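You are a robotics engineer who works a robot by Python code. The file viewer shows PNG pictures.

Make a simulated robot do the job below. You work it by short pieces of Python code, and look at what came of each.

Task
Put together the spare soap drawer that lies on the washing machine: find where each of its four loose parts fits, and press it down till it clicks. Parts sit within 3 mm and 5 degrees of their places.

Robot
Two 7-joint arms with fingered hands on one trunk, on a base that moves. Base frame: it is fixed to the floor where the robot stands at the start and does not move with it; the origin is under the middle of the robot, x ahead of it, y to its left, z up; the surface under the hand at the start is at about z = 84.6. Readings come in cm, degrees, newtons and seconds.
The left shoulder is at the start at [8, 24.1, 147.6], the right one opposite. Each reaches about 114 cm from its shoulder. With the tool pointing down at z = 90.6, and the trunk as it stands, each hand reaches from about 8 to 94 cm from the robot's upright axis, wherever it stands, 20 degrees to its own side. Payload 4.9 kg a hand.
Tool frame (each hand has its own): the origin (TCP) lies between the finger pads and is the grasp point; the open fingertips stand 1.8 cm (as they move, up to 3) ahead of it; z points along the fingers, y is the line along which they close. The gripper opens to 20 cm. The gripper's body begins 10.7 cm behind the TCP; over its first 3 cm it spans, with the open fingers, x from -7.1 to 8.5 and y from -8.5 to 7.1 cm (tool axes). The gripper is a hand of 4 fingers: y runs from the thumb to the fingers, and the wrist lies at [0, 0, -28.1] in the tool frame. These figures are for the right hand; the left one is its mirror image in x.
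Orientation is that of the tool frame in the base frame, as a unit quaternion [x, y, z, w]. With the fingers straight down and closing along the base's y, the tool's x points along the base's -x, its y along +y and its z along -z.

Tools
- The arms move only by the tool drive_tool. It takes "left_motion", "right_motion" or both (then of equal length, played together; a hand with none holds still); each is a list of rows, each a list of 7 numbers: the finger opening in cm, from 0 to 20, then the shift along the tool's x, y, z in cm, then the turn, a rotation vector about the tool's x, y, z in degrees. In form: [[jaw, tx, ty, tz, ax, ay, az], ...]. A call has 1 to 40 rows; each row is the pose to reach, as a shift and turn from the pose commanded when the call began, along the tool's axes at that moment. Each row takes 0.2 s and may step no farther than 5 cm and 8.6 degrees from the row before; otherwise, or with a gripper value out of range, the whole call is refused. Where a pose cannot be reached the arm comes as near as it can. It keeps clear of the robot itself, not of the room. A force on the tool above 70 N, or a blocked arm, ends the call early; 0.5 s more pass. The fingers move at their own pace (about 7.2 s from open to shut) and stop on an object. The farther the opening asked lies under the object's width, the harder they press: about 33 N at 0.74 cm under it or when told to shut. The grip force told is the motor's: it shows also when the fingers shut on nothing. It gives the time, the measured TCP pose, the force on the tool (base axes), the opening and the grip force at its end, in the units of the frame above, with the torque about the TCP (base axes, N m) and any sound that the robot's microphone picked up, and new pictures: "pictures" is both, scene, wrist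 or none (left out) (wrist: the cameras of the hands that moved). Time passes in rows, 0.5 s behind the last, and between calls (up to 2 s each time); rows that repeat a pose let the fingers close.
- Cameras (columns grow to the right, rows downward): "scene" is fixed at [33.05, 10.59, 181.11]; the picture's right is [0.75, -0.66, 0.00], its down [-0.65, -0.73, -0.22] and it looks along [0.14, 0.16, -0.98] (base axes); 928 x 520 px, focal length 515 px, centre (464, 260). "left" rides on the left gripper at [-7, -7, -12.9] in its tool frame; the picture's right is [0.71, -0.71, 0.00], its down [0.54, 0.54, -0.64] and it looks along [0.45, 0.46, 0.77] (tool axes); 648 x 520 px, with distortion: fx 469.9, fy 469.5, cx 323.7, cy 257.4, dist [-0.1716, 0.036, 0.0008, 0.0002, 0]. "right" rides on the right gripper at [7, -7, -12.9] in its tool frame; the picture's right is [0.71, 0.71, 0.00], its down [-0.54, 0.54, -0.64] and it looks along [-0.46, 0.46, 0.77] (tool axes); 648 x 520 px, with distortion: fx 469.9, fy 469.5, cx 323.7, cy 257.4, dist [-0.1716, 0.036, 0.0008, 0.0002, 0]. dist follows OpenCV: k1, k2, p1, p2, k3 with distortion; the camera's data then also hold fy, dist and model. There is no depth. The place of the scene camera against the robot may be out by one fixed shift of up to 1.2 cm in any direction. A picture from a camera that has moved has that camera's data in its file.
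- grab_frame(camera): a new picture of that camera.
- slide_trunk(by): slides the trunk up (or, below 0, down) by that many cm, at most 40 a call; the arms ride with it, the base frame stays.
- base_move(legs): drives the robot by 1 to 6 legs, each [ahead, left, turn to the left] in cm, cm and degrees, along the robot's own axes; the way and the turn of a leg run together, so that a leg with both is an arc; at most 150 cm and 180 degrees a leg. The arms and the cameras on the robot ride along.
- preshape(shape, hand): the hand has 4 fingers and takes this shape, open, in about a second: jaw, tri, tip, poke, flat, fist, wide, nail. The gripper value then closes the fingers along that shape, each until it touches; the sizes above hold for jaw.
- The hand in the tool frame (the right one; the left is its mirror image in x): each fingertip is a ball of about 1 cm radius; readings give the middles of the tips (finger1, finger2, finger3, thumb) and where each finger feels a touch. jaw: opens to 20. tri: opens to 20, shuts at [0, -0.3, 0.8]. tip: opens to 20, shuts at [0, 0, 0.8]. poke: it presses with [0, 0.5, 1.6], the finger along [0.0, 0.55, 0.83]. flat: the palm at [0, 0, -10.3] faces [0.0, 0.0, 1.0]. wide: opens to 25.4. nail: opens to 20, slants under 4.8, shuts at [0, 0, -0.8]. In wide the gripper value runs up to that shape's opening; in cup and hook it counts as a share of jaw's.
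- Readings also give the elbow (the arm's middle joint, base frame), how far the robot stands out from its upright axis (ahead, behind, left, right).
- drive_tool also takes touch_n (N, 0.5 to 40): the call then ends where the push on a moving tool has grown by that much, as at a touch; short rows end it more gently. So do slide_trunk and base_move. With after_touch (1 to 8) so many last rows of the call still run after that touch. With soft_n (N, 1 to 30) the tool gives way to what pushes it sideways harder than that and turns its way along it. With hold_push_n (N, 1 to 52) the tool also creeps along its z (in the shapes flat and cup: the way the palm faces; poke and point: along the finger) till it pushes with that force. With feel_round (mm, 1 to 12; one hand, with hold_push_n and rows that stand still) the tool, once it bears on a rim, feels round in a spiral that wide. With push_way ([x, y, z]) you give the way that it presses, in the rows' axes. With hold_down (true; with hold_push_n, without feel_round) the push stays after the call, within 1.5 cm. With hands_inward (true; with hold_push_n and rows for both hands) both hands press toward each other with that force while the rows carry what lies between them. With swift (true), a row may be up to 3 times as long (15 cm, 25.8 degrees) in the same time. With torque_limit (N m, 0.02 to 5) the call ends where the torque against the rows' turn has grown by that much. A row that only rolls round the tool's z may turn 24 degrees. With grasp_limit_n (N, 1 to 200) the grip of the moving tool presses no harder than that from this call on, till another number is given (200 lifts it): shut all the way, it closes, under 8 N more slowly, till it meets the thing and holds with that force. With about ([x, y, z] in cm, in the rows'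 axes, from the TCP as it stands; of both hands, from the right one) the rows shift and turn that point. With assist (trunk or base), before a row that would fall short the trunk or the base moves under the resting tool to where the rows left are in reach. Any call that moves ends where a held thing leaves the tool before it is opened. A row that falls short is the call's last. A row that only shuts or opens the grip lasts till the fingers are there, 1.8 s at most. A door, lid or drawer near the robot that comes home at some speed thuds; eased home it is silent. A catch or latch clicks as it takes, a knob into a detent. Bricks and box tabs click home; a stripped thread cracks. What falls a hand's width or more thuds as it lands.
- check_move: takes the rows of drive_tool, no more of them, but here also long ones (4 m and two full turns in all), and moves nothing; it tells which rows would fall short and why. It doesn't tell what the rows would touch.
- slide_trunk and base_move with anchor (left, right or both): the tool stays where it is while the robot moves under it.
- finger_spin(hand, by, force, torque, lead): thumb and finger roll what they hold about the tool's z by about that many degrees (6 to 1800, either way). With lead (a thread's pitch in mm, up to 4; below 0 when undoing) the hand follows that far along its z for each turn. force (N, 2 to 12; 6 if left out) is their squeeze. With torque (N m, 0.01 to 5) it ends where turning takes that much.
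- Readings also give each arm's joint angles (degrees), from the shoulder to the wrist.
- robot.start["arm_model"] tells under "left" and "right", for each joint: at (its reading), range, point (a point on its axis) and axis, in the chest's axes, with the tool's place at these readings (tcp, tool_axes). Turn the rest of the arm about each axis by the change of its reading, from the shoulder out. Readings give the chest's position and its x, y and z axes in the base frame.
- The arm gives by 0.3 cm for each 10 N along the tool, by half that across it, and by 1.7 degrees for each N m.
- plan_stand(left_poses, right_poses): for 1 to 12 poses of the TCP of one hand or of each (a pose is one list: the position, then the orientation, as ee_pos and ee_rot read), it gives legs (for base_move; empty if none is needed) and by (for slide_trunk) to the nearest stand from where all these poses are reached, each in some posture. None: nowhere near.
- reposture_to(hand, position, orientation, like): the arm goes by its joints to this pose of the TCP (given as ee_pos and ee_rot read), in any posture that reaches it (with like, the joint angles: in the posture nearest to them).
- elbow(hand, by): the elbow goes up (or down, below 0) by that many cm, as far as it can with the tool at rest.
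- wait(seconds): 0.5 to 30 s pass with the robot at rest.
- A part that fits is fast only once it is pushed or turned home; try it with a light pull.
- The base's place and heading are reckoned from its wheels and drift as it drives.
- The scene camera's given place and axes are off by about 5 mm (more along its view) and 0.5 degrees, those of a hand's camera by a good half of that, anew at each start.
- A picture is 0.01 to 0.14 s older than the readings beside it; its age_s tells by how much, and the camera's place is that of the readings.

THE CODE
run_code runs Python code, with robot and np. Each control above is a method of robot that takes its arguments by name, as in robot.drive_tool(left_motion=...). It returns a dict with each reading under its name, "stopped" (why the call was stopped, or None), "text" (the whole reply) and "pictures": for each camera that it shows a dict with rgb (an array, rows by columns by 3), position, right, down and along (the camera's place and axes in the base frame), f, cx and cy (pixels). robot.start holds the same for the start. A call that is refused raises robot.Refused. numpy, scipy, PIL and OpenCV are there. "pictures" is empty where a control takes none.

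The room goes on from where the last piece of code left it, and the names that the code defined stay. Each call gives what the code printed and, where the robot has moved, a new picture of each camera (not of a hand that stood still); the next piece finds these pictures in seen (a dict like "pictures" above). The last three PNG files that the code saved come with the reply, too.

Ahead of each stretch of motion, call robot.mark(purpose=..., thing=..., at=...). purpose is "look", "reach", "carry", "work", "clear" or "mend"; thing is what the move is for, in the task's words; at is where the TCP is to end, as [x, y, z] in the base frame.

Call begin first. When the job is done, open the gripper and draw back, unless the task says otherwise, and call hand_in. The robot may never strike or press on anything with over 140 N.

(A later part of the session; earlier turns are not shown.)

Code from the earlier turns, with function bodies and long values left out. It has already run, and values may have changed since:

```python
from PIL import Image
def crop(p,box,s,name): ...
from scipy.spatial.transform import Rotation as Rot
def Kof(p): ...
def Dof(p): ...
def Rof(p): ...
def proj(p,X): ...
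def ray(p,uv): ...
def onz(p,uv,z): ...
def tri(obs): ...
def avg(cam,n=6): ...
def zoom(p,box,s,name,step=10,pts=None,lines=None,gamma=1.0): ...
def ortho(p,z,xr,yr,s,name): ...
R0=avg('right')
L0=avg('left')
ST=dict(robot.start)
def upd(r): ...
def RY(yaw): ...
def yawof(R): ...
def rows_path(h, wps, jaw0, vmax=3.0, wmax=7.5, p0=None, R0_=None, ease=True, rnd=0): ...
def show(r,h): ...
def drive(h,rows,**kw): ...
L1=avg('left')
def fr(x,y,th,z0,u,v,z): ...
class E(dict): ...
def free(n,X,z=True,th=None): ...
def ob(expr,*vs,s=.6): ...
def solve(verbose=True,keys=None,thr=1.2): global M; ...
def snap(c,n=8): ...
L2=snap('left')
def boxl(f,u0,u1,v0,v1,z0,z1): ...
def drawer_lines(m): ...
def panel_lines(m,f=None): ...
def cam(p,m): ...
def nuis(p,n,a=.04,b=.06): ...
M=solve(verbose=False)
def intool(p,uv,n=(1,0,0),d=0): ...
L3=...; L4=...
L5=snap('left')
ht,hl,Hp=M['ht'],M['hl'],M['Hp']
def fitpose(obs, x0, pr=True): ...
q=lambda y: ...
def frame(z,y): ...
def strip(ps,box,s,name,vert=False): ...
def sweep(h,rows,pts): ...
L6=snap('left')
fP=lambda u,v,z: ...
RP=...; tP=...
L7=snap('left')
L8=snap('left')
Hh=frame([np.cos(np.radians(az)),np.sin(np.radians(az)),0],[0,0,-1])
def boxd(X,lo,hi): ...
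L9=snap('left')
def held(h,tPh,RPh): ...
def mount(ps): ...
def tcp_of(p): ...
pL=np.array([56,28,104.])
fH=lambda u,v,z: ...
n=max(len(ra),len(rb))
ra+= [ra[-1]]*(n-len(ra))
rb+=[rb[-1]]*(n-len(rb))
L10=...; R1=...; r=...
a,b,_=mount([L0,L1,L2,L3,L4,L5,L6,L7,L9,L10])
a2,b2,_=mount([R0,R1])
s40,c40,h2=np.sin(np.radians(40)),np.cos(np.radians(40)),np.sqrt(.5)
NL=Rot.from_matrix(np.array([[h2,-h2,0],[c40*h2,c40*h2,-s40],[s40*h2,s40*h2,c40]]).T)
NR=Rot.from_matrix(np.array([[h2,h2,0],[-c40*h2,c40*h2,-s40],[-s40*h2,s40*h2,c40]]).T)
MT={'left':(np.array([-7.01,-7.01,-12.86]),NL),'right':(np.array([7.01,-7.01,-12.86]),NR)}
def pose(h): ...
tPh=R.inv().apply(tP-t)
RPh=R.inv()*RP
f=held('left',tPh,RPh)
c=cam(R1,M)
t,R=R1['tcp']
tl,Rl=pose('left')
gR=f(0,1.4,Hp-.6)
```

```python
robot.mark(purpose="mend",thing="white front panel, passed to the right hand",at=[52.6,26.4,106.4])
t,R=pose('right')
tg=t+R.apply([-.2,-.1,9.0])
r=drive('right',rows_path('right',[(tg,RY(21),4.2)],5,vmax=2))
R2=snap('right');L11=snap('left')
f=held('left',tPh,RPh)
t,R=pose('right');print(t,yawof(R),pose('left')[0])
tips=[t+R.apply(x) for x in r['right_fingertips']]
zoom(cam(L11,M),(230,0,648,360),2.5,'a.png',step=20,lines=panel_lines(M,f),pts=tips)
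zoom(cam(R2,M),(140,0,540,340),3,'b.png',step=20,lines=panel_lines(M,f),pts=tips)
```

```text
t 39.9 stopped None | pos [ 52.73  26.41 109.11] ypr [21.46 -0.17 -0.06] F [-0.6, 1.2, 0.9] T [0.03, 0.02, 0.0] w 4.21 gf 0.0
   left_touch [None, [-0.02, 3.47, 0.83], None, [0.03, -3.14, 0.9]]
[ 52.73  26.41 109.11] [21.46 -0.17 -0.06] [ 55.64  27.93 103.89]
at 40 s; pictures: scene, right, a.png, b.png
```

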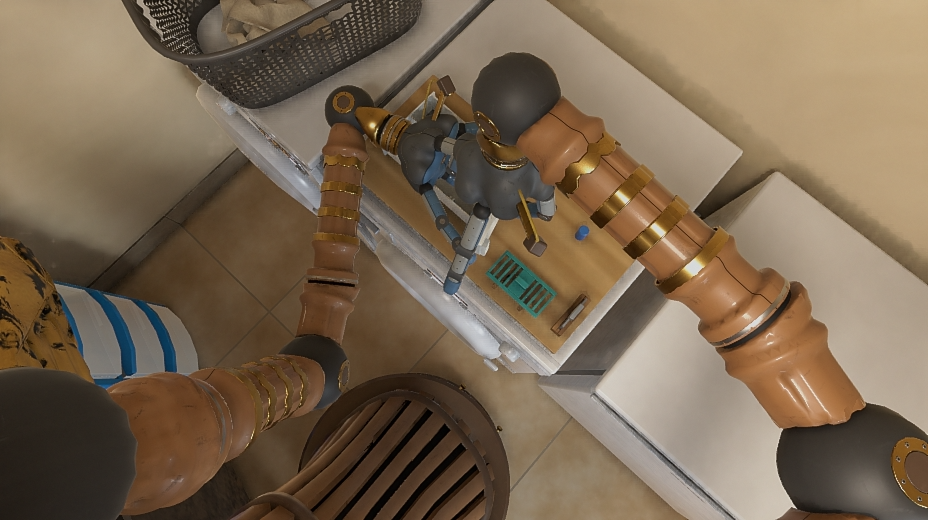

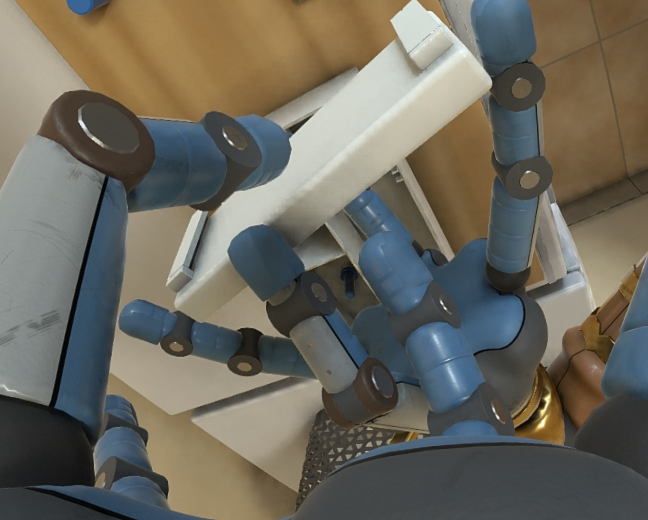

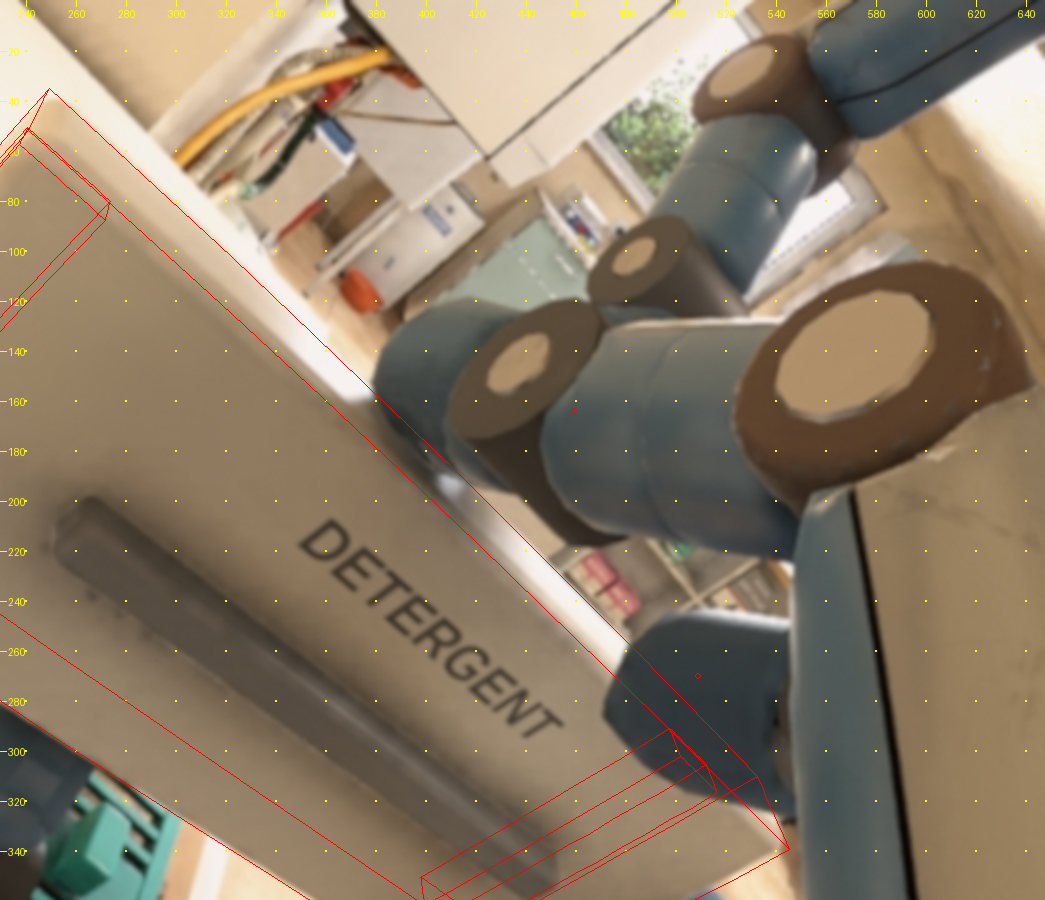

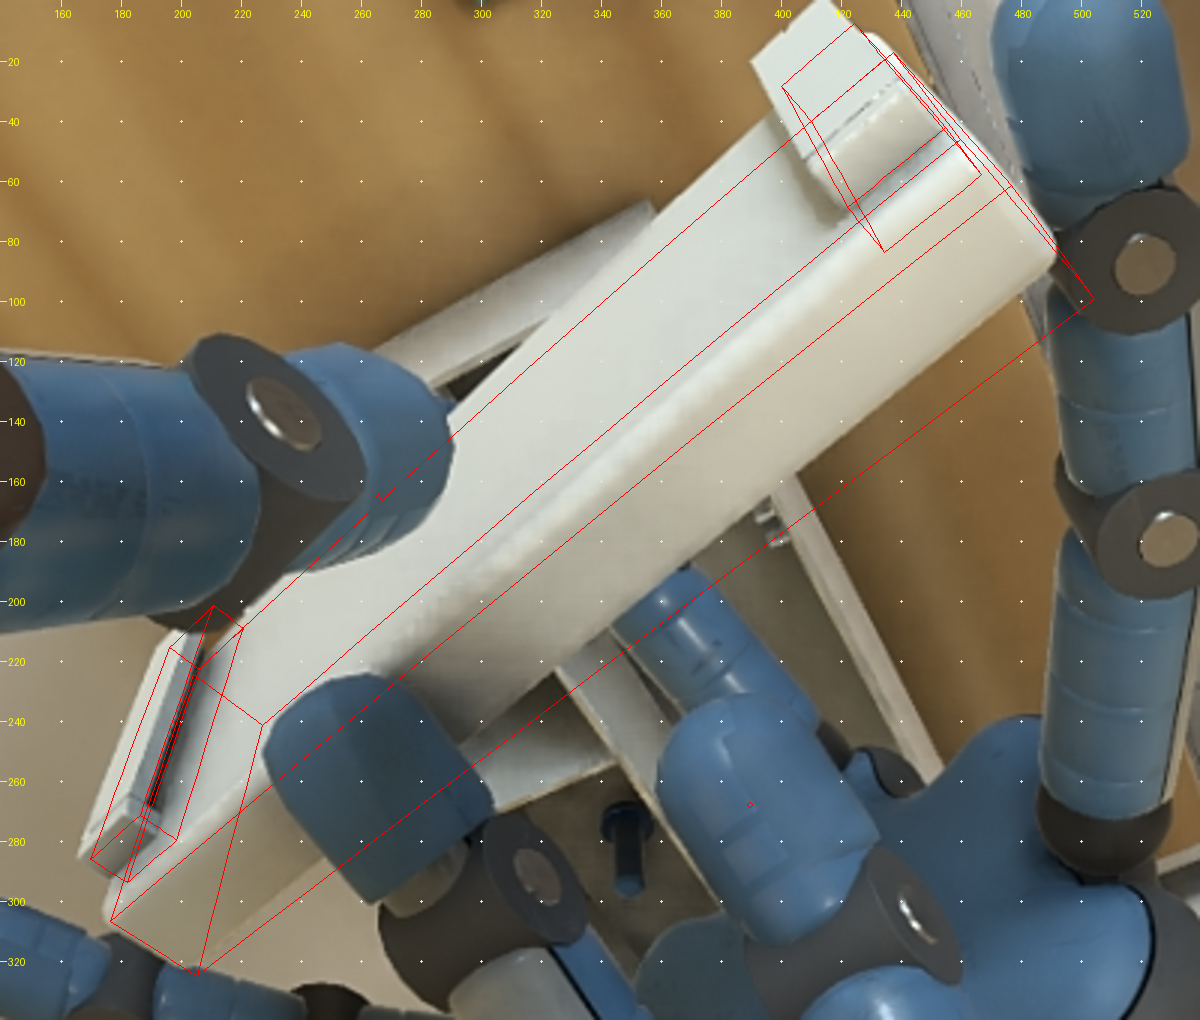

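```python
zoom(R2,(380,0,505,105),8,'a.png',gamma=1.6)
zoom(R2,(155,195,235,330),8,'b.png',gamma=1.6)
```

```text
at 40 s; pictures: a.png, b.png
```

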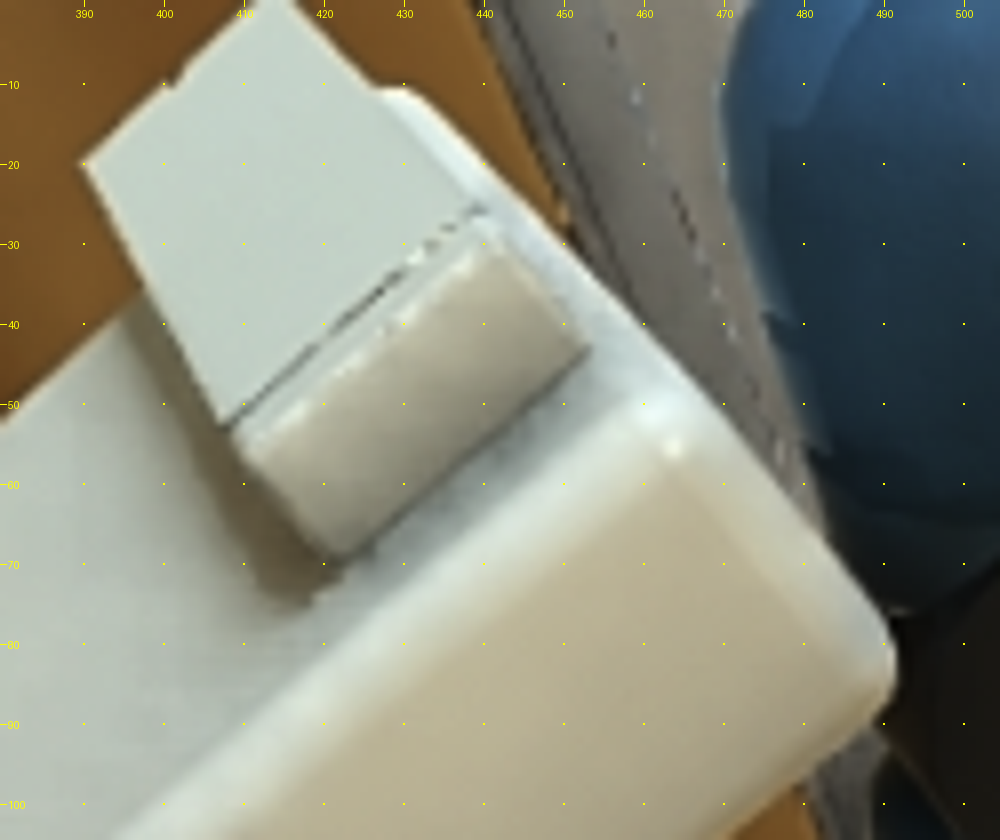

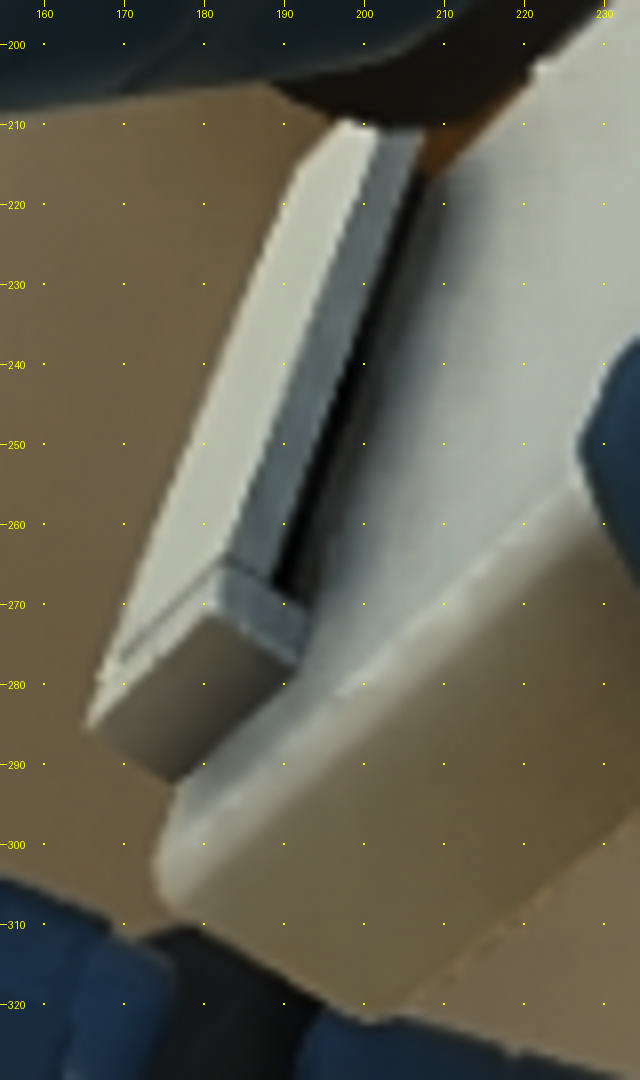

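```python
co,ci,cd,ch,H=[M[k] for k in('co','ci','cd','ch','H')]
c=cam(R2,M)
o2=[((-ht-cd,ci,0),(389.5,20)),((-ht-cd,co,0),(414.3,-2.2)),((-ht-cd,ci,H),(407.7,53.3)),((-ht-cd,co,H),(440.3,25)),((-ht,ci,ch),(421.7,70.5)),((-ht,co,ch),(453.7,43)),
((-ht-cd,-co,0),(191.5,215.5)),((-ht-cd,-co,ch),(164.7,285.7)),((-ht-cd,-ci,ch),(180.7,270.5)),((-ht,-ci,ch),(192,277.7)),((-ht,-co,ch),(176.5,292.8)),((-ht-cd,-ci,H),(183,263.7))]
tl,Rl=pose('left');t0=tl+Rl.apply(tPh);Q0=Rl*RPh
t2,Q2=fitpose([(c,np.array(a),np.array(b)) for a,b in o2],np.r_[t0,Q0.as_rotvec()])
t,R=pose('right')
for tt,Q in((t0,Q0),(t2,Q2)): print(R.inv().apply(tt+Q.apply([0,0,Hp])-t),Q.as_euler('ZYX',degrees=True))
for uv in ((188.5,267.5),(207.5,211)):
    d=Q2.inv().apply(ray(c,uv));o_=Q2.inv().apply(c['position']-t2);print('lip inner',o_+d*(-ci-o_[1])/d[1]+[ht,0,0])
print([intool(R2,uv) for uv in((389,260),(255,150))],R2['tips'])
```

```text
res [ 0.3 -0.1 -0.6  0.1 -0.1 -0.6 -1.3 -0.1  0.9  0.3  0.8  0.4  0.4 -0.  -0.3 -0.4 -0.5 -0.7  0.8  0.3  0.3  0.2 -0.7  0.5] sd [0.01 0.02 0.02] [0.2  0.17 0.07]
[-1.22  0.13  2.18] [109.99   0.06  -0.12]
[-1.21 -0.33  2.13] [111.48  -0.42  -0.65]
lip inner [-0.36 -6.65  5.37]
lip inner [-0.42 -6.65  0.71]
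[array([0.  , 3.13, 1.17]), array([ 0.  , -3.67,  1.1 ])] [[14.59, 0.01, -1.24], [-0.05, 3.15, 0.77], [-14.56, -0.05, -1.32], [-0.01, -3.14, 0.76]]
at 40 s; pictures: none, as the robot has not moved
```

```python
r=drive('right',[[3.2,0,-.05*k/3,2.8*k/3,0,0,0] for k in(1,2,3)],touch_n=4)
if not r['stopped']:
    r=drive('right',[[0,0,0,0,0,0,0]]*3,grasp_limit_n=20)
    print(r['right_fingertips'],r['left_contact_force'])
R3=snap('right');L12=snap('left')
```

```text
t 41.4 stopped None | pos [ 52.8   26.31 106.51] ypr [21.36 -0.18 -0.01] F [0.6, 0.9, 0.8] T [-0.01, -0.03, -0.02] w 3.16 gf 0.1
   left_touch [None, [0.0, 3.46, 0.77], None, [-0.03, -3.17, 0.75]]
t 43.3 stopped None | pos [ 52.78  26.32 106.48] ypr [21.36 -0.17  0.05] F [-0.1, 0.5, 0.6] T [-0.02, 0.02, 0.01] w 1.38 gf 19.4
   left_mean force [0.03, -0.06, -0.27]
   left_touch [None, [-0.02, 3.58, 0.75], None, [-0.02, -3.11, 0.8]]
   right_mean force [-0.01, 0.19, 0.06]
   right_touch [None, [-0.03, 1.03, 0.77], None, [0.03, -0.71, 0.64]]
[[12.44, 0.0, 0.17], [0.0, 1.65, 0.77], [-12.38, -0.01, 0.26], [0.02, -1.37, 0.71]] [-0.2, -1.3, 1.0]
at 43 s; pictures: scene, right
```

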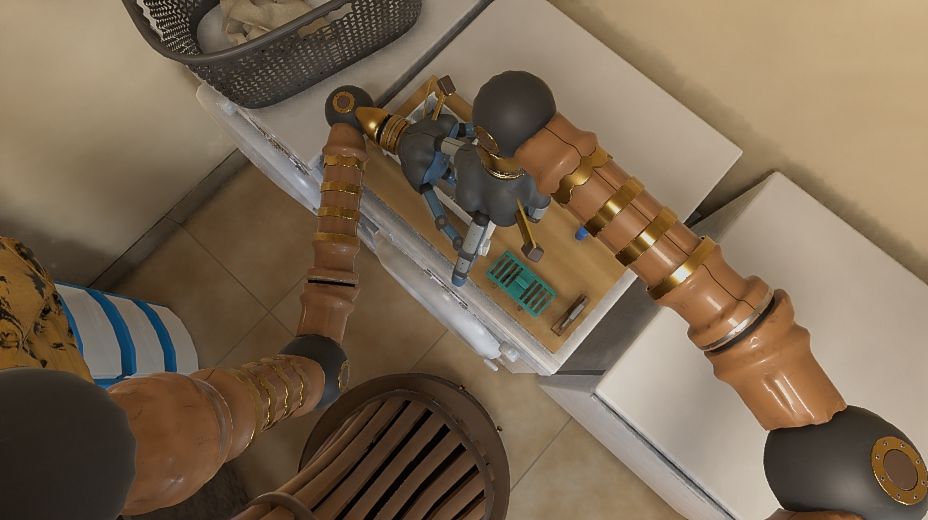

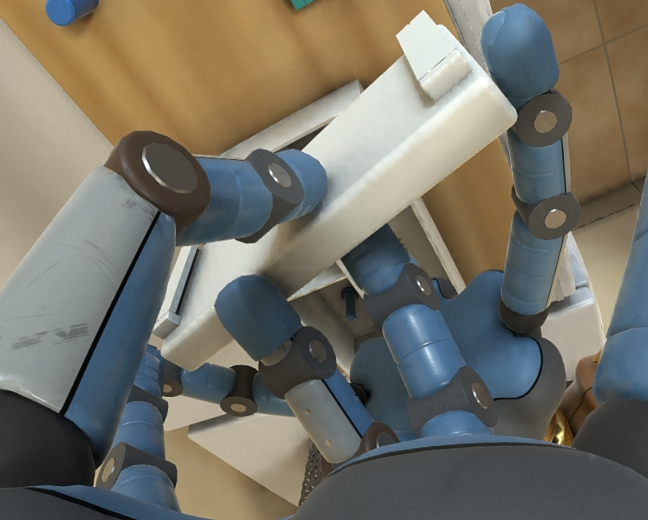

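```python
def Hdir(az,pitch): 
    a,b=np.radians([az,pitch]);return frame([np.cos(a)*np.cos(b),np.sin(a)*np.cos(b),-np.sin(b)],[0,0,-1])
tl,Rl=pose('left');zl=Rl.apply([0,0,1])
rows=[[9,0,0,0,0,0,0]]+rows_path('left',[(tl-3*zl,Hdir(-68,0),9),(tl-11.5*zl,Hdir(-55,0),9),((42,40,103),Hdir(-32,8),9),((29,38,96),Hdir(-8,25),9)],9,vmax=2.5,rnd=.8)
c=robot.check_move(left_motion=rows)['text'];print(len(rows),c)
if c.startswith('every row is in reach'):
    robot.mark(purpose="clear",thing="white front panel",at=[29,38,96])
    r=drive('left',rows);print(r['left_joint angles'],r['left_elbow'],r['stands out'],r['right_grip_width'],r['right_gripper_force'])
    R4=snap('right');S9=snap('scene');L13=snap('left')
    Image.fromarray(R4['rgb']).save('a.png')
```

```text
18 every row is in reach
left fingertips at the last pose, as now bent (base frame): [[31.6, 49.6, 95.8], [28.3, 38.3, 92.0], [28.2, 26.7, 95.8], [31.6, 37.8, 99.2]]
t 48.3 stopped None | pos [29.15 37.89 96.14] ypr [ 71.22 -64.04 -17.05] F [-1.1, -0.1, 0.3] T [0.01, 0.01, 0.01] w 9.02 gf 0.1
   right_touch [None, [-0.09, 1.03, 0.83], None, [-0.03, -0.72, 0.65]]
[10.6, -59.4, 28.0, 130.8, 92.8, -39.2, 98.0] [-28.02, 19.3, 121.59] [65.0, 37.0, 53.9, 32.5] 1.38 19.8
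at 48 s; pictures: scene, left, a.png
```

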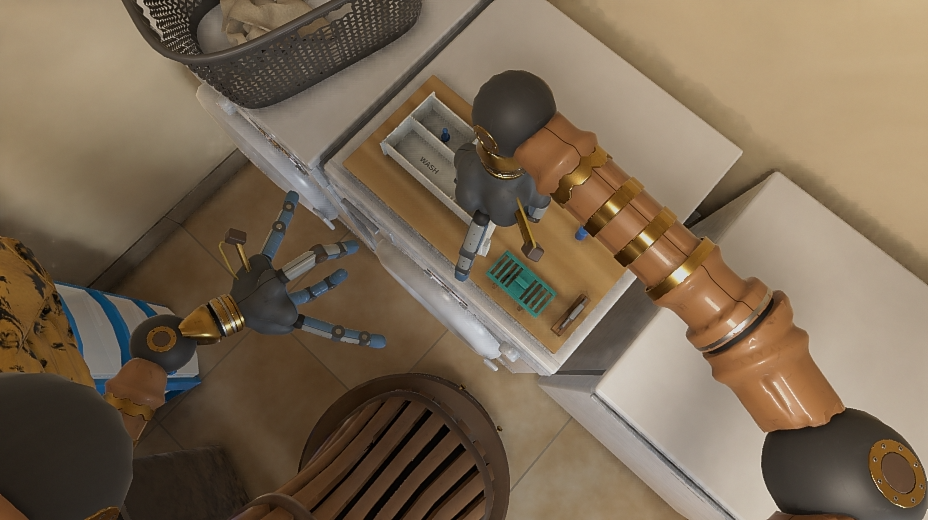

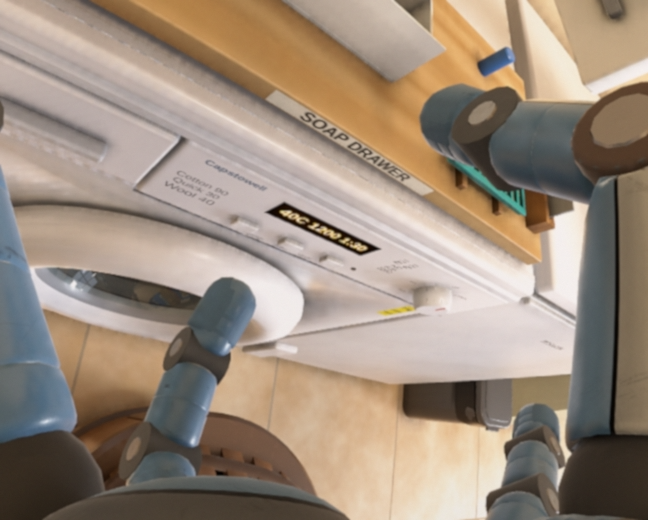

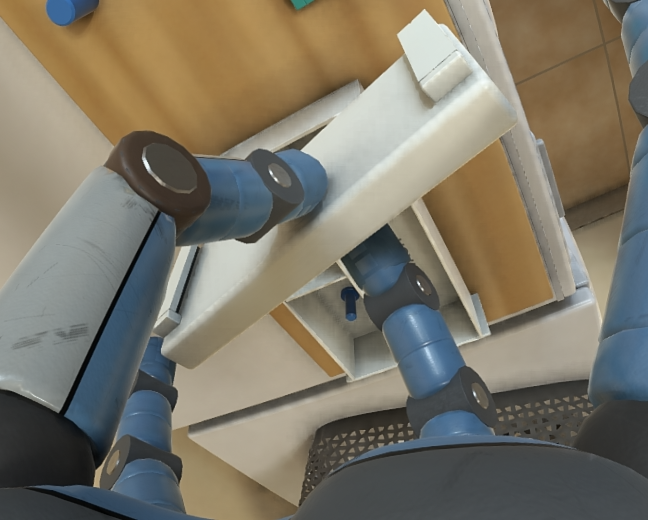

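```python
cs=cam(S9,M)
print('rim',[onz(cs,uv,105.5)[:2] for uv in((135,25),(160,55),(190,68),(215,63),(260,42),(320,15))])
print('foot',[onz(cs,uv,85)[:2] for uv in((225,97),(250,108),(290,97))])
tl,Rl=pose('left');print([tl+Rl.apply(x) for x in ST['left_fingertips']],L13['position'])
t,R=pose('right')
for dy in (18,20,22):
    wp=[((t+[0,0,0]),R),((54.2,54-dy,100),RY(6)),((54.2,54-dy,93),RY(6)),((55.4,54-dy,104),RY(6)),((59.5,47.2-dy,100),RY(6)),((59.5,47.2-dy,90),RY(6))]
    rows=[list(map(float,[0,*R.inv().apply(np.array(a)-t),*(R.inv()*b).as_rotvec(degrees=True)])) for a,b in wp]
    print(dy,robot.check_move(right_motion=rows)['text'].split('\n')[0])
```

```text
rim [array([29.14, 89.67]), array([29.06, 82.24]), array([31.36, 77.  ]), array([34.95, 75.02]), array([42.79, 73.22]), array([53.35, 70.62])]
foot [array([32.52, 84.7 ]), array([34.87, 79.31]), array([42.47, 75.83])]
[array([30.18, 52.28, 96.61]), array([27.61, 38.01, 90.76]), array([25.9 , 23.57, 96.72]), array([ 32.12,  37.54, 100.8 ])] [ 21.48  46.07 107.88]
18 every row is in reach
20 every row is in reach
22 every row is in reach
at 48 s; pictures: scene
```

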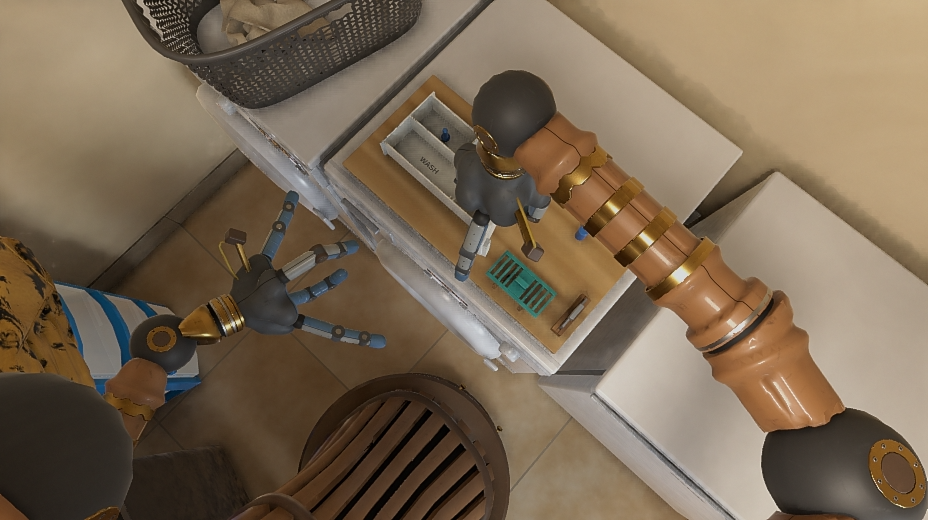

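```python
robot.mark(purpose="carry",thing="white front panel of the soap drawer",at=[54.2,53.8,94])
r=upd(robot.base_move(legs=[[0,21,0]]));show(r,'right');print(r['robot x, y, heading'],r['chest position'])
R5=snap('right');S10=snap('scene');L14=snap('left')
print(S10['position'])
M2=dict(M);M2['dx']-=1.2;M2['dy']-=.15
zoom(cam(S9,M),(370,60,550,240),5,'a.png',lines=drawer_lines(M2))
zoom(cam(R5,M),(100,0,600,420),2,'b.png',step=20,lines=drawer_lines(M2))
```

```text
t 50.6 stopped None | pos [ 52.66  47.97 106.48] ypr [21.4  -0.09 -0.14] F [-0.7, 0.8, 0.8] T [-0.01, 0.01, 0.0] w 1.43 gf 19.8
   right_touch [None, [-0.02, 1.06, 0.8], None, [-0.06, -0.8, 0.73]]
[0.14, 21.55, 0.2] [0.19, 21.62, 147.5]
[ 33.05  10.59 181.11]
at 51 s; pictures: scene, right, left, a.png, b.png
```

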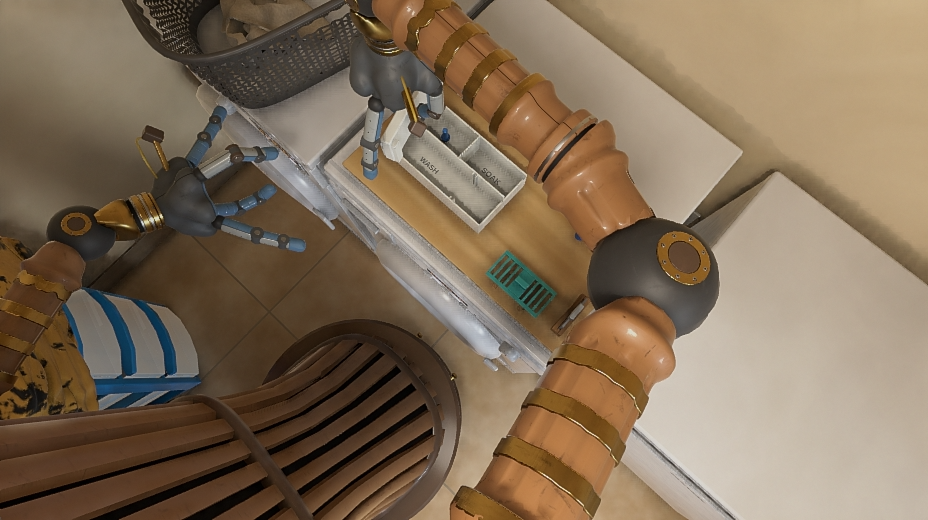

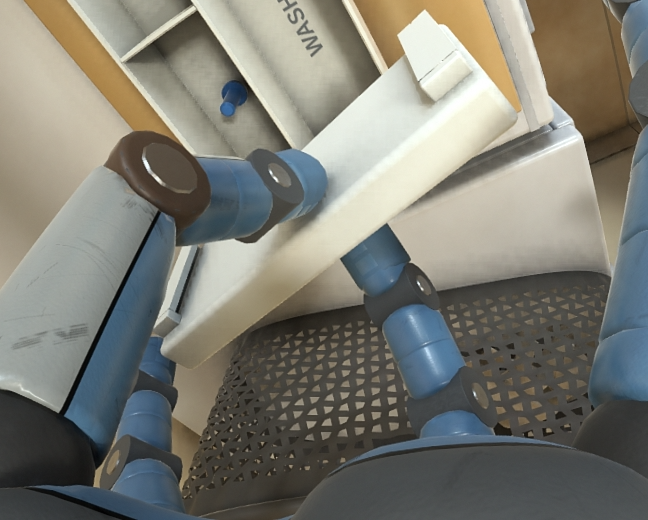

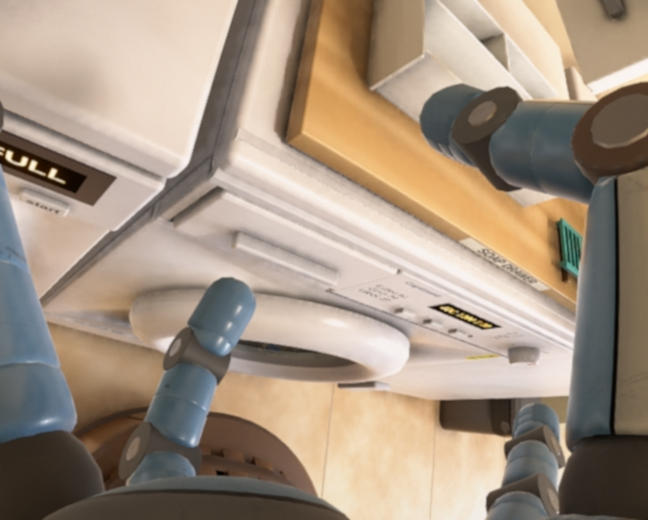

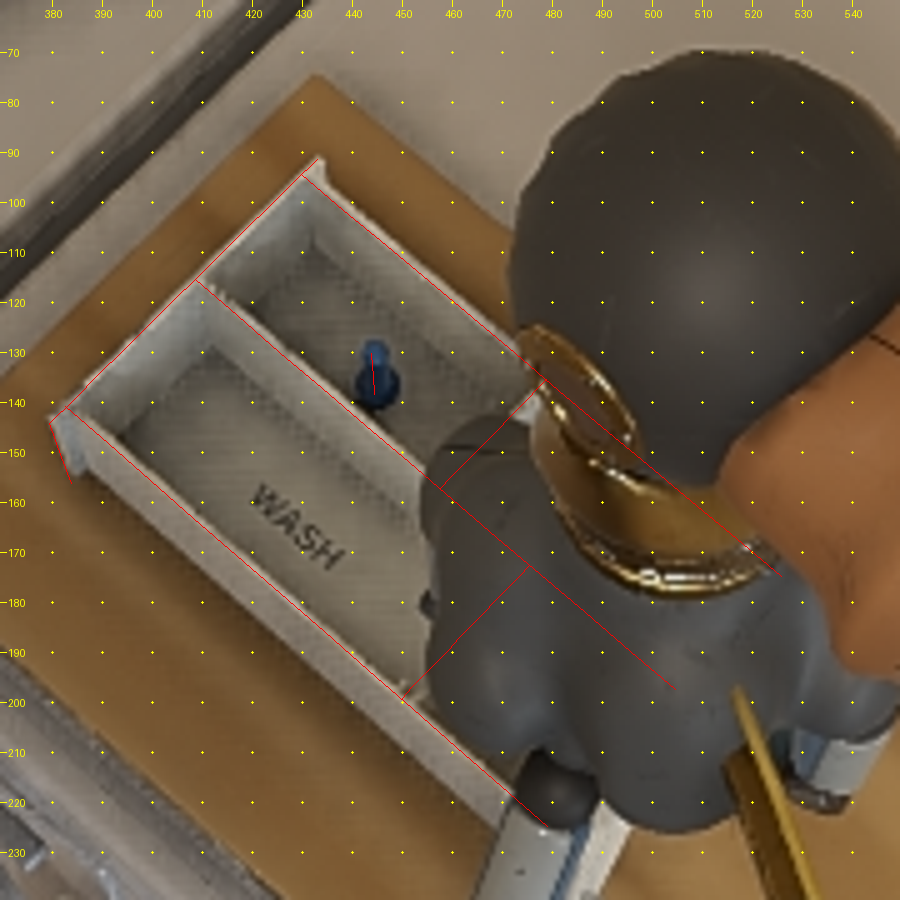

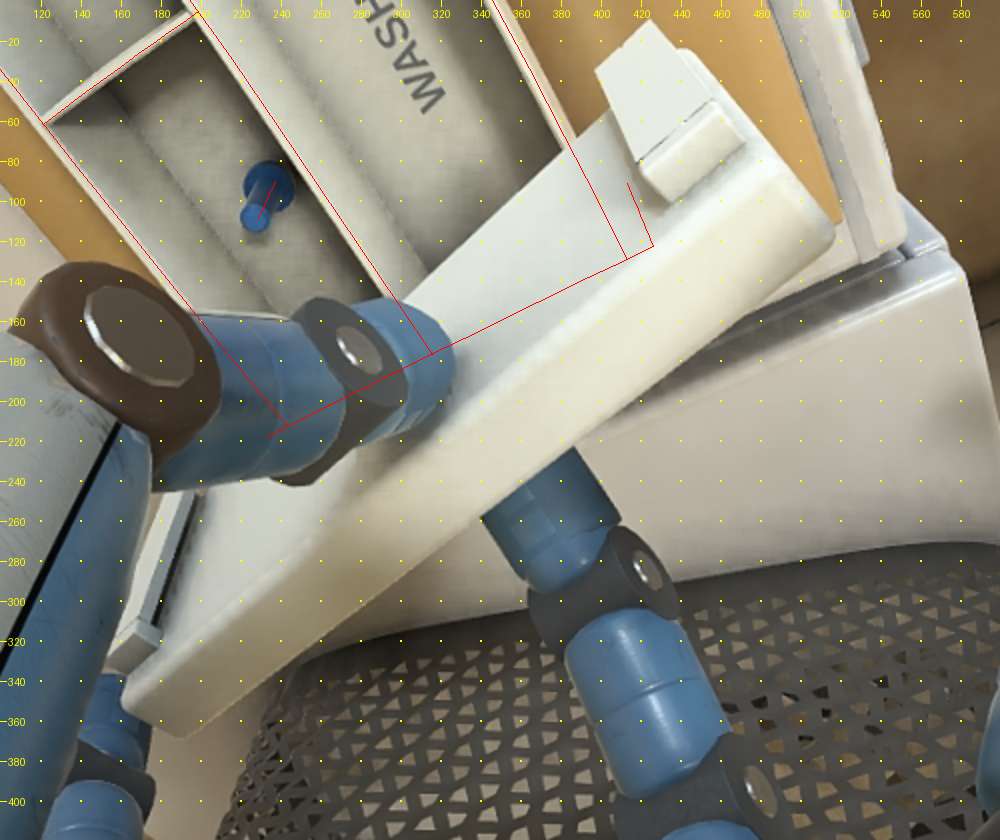

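```python
zoom(R5,(385,0,525,135),7,'a.png',gamma=1.6)
zoom(R5,(140,230,220,375),8,'b.png',gamma=1.6)
```

```text
at 51 s; pictures: a.png, b.png
```

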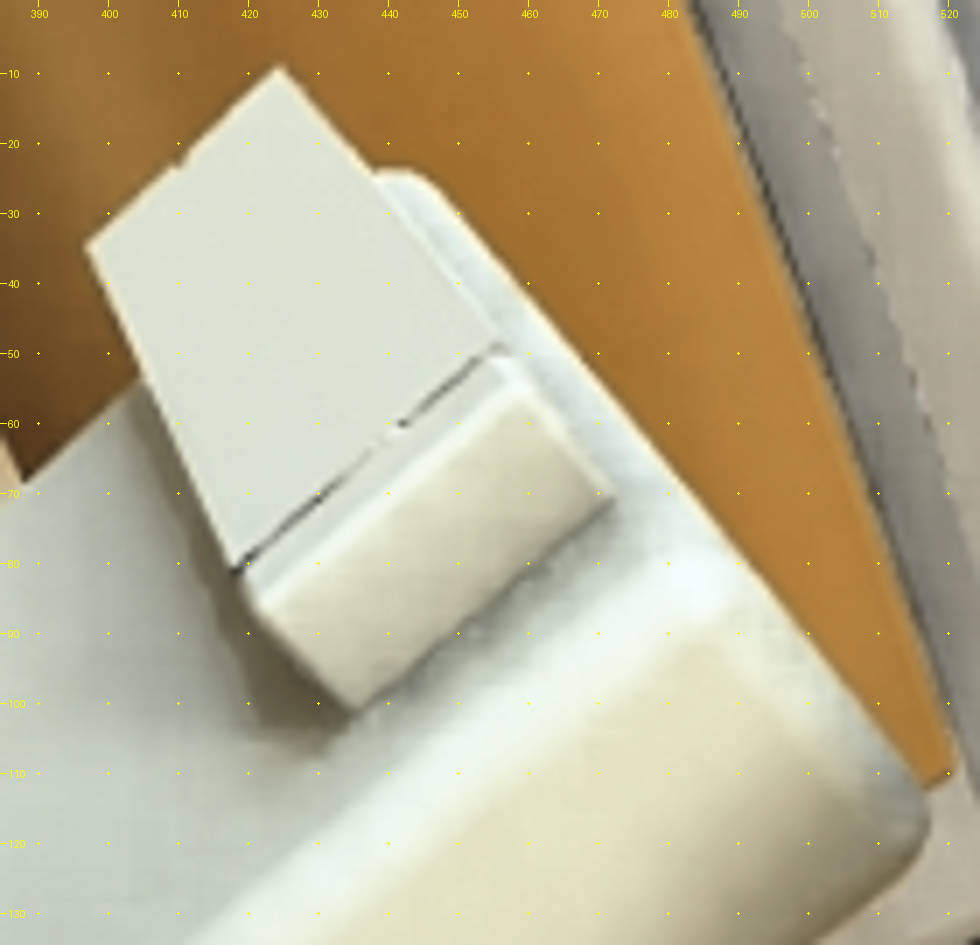

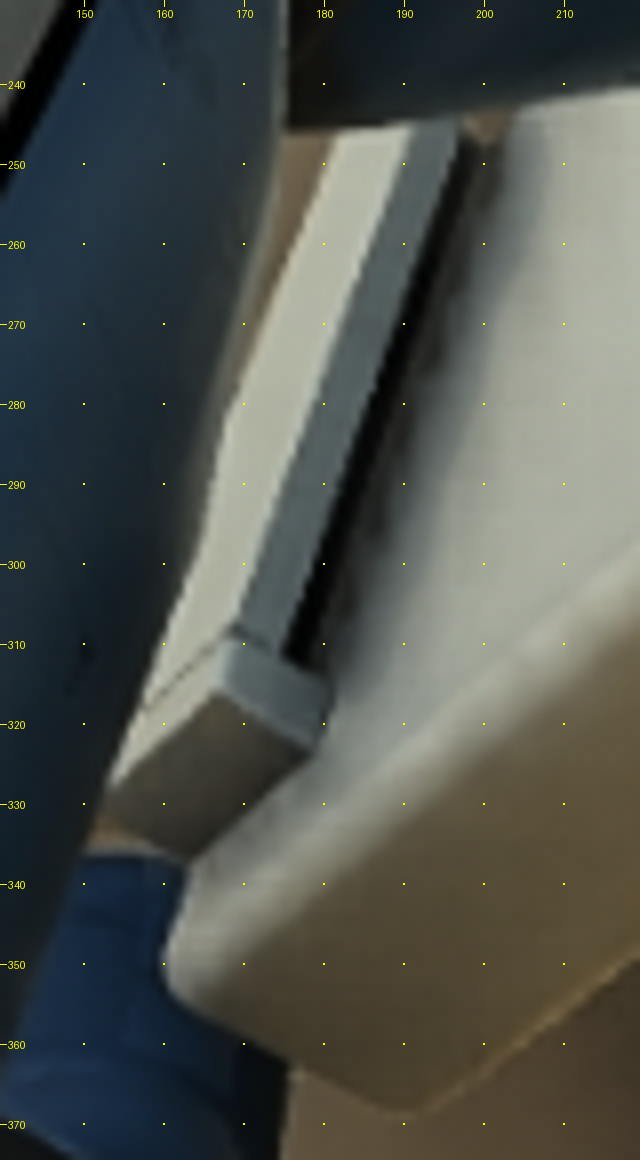

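```python
zoom(L5,(270,0,440,290),3.8,'a.png',gamma=1.5)
zoom(L5,(0,10,250,200),4.5,'b.png',gamma=1.5)
zoom(R4,(265,190,570,395),3.8,'c.png',gamma=1.3)
```

```text
at 51 s; pictures: a.png, b.png, c.png
```

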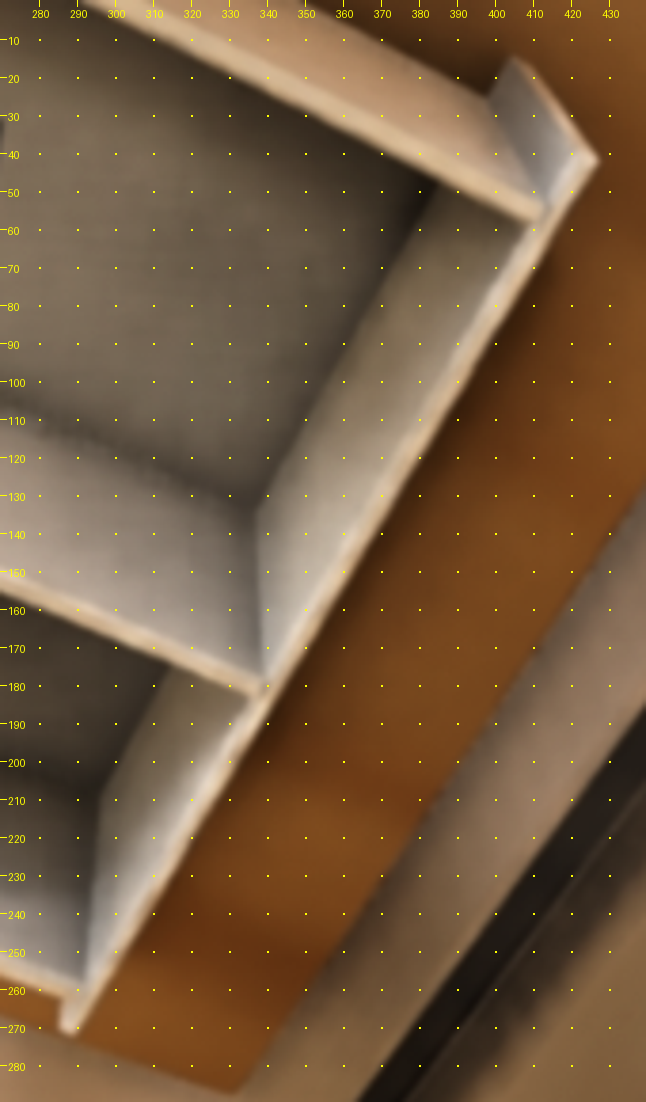

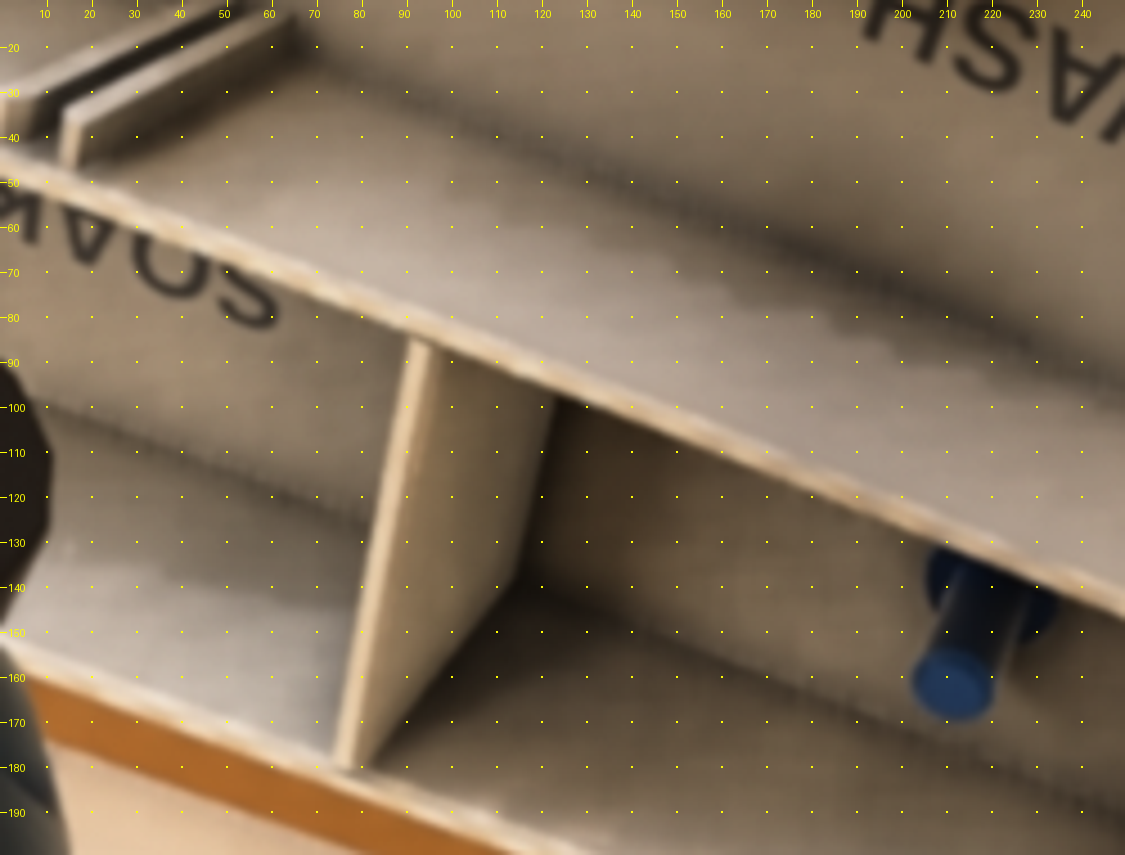

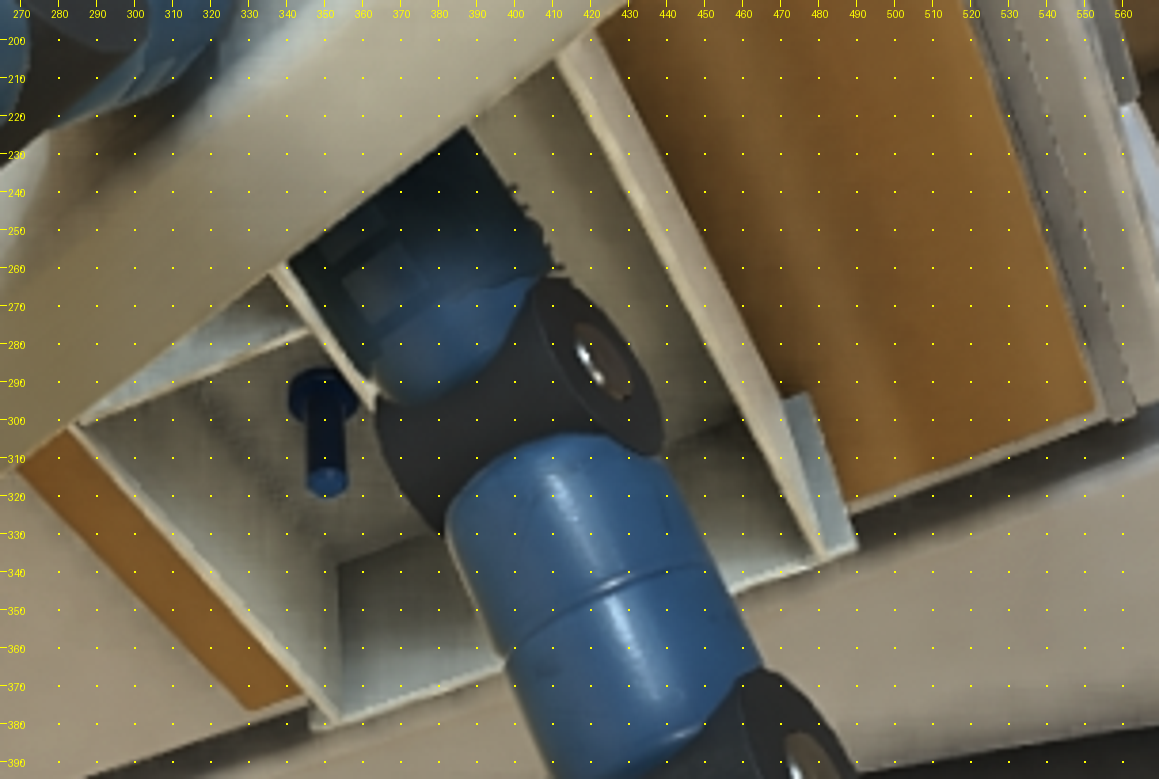

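```python
zoom(R5,(60,0,400,165),3.5,'a.png',gamma=1.3)
zoom(L14,(275,0,590,190),3.8,'b.png',gamma=1.5)
zoom(S9,(370,80,470,165),10,'c.png',gamma=1.0,step=5)
```

```text
at 51 s; pictures: a.png, b.png, c.png
```

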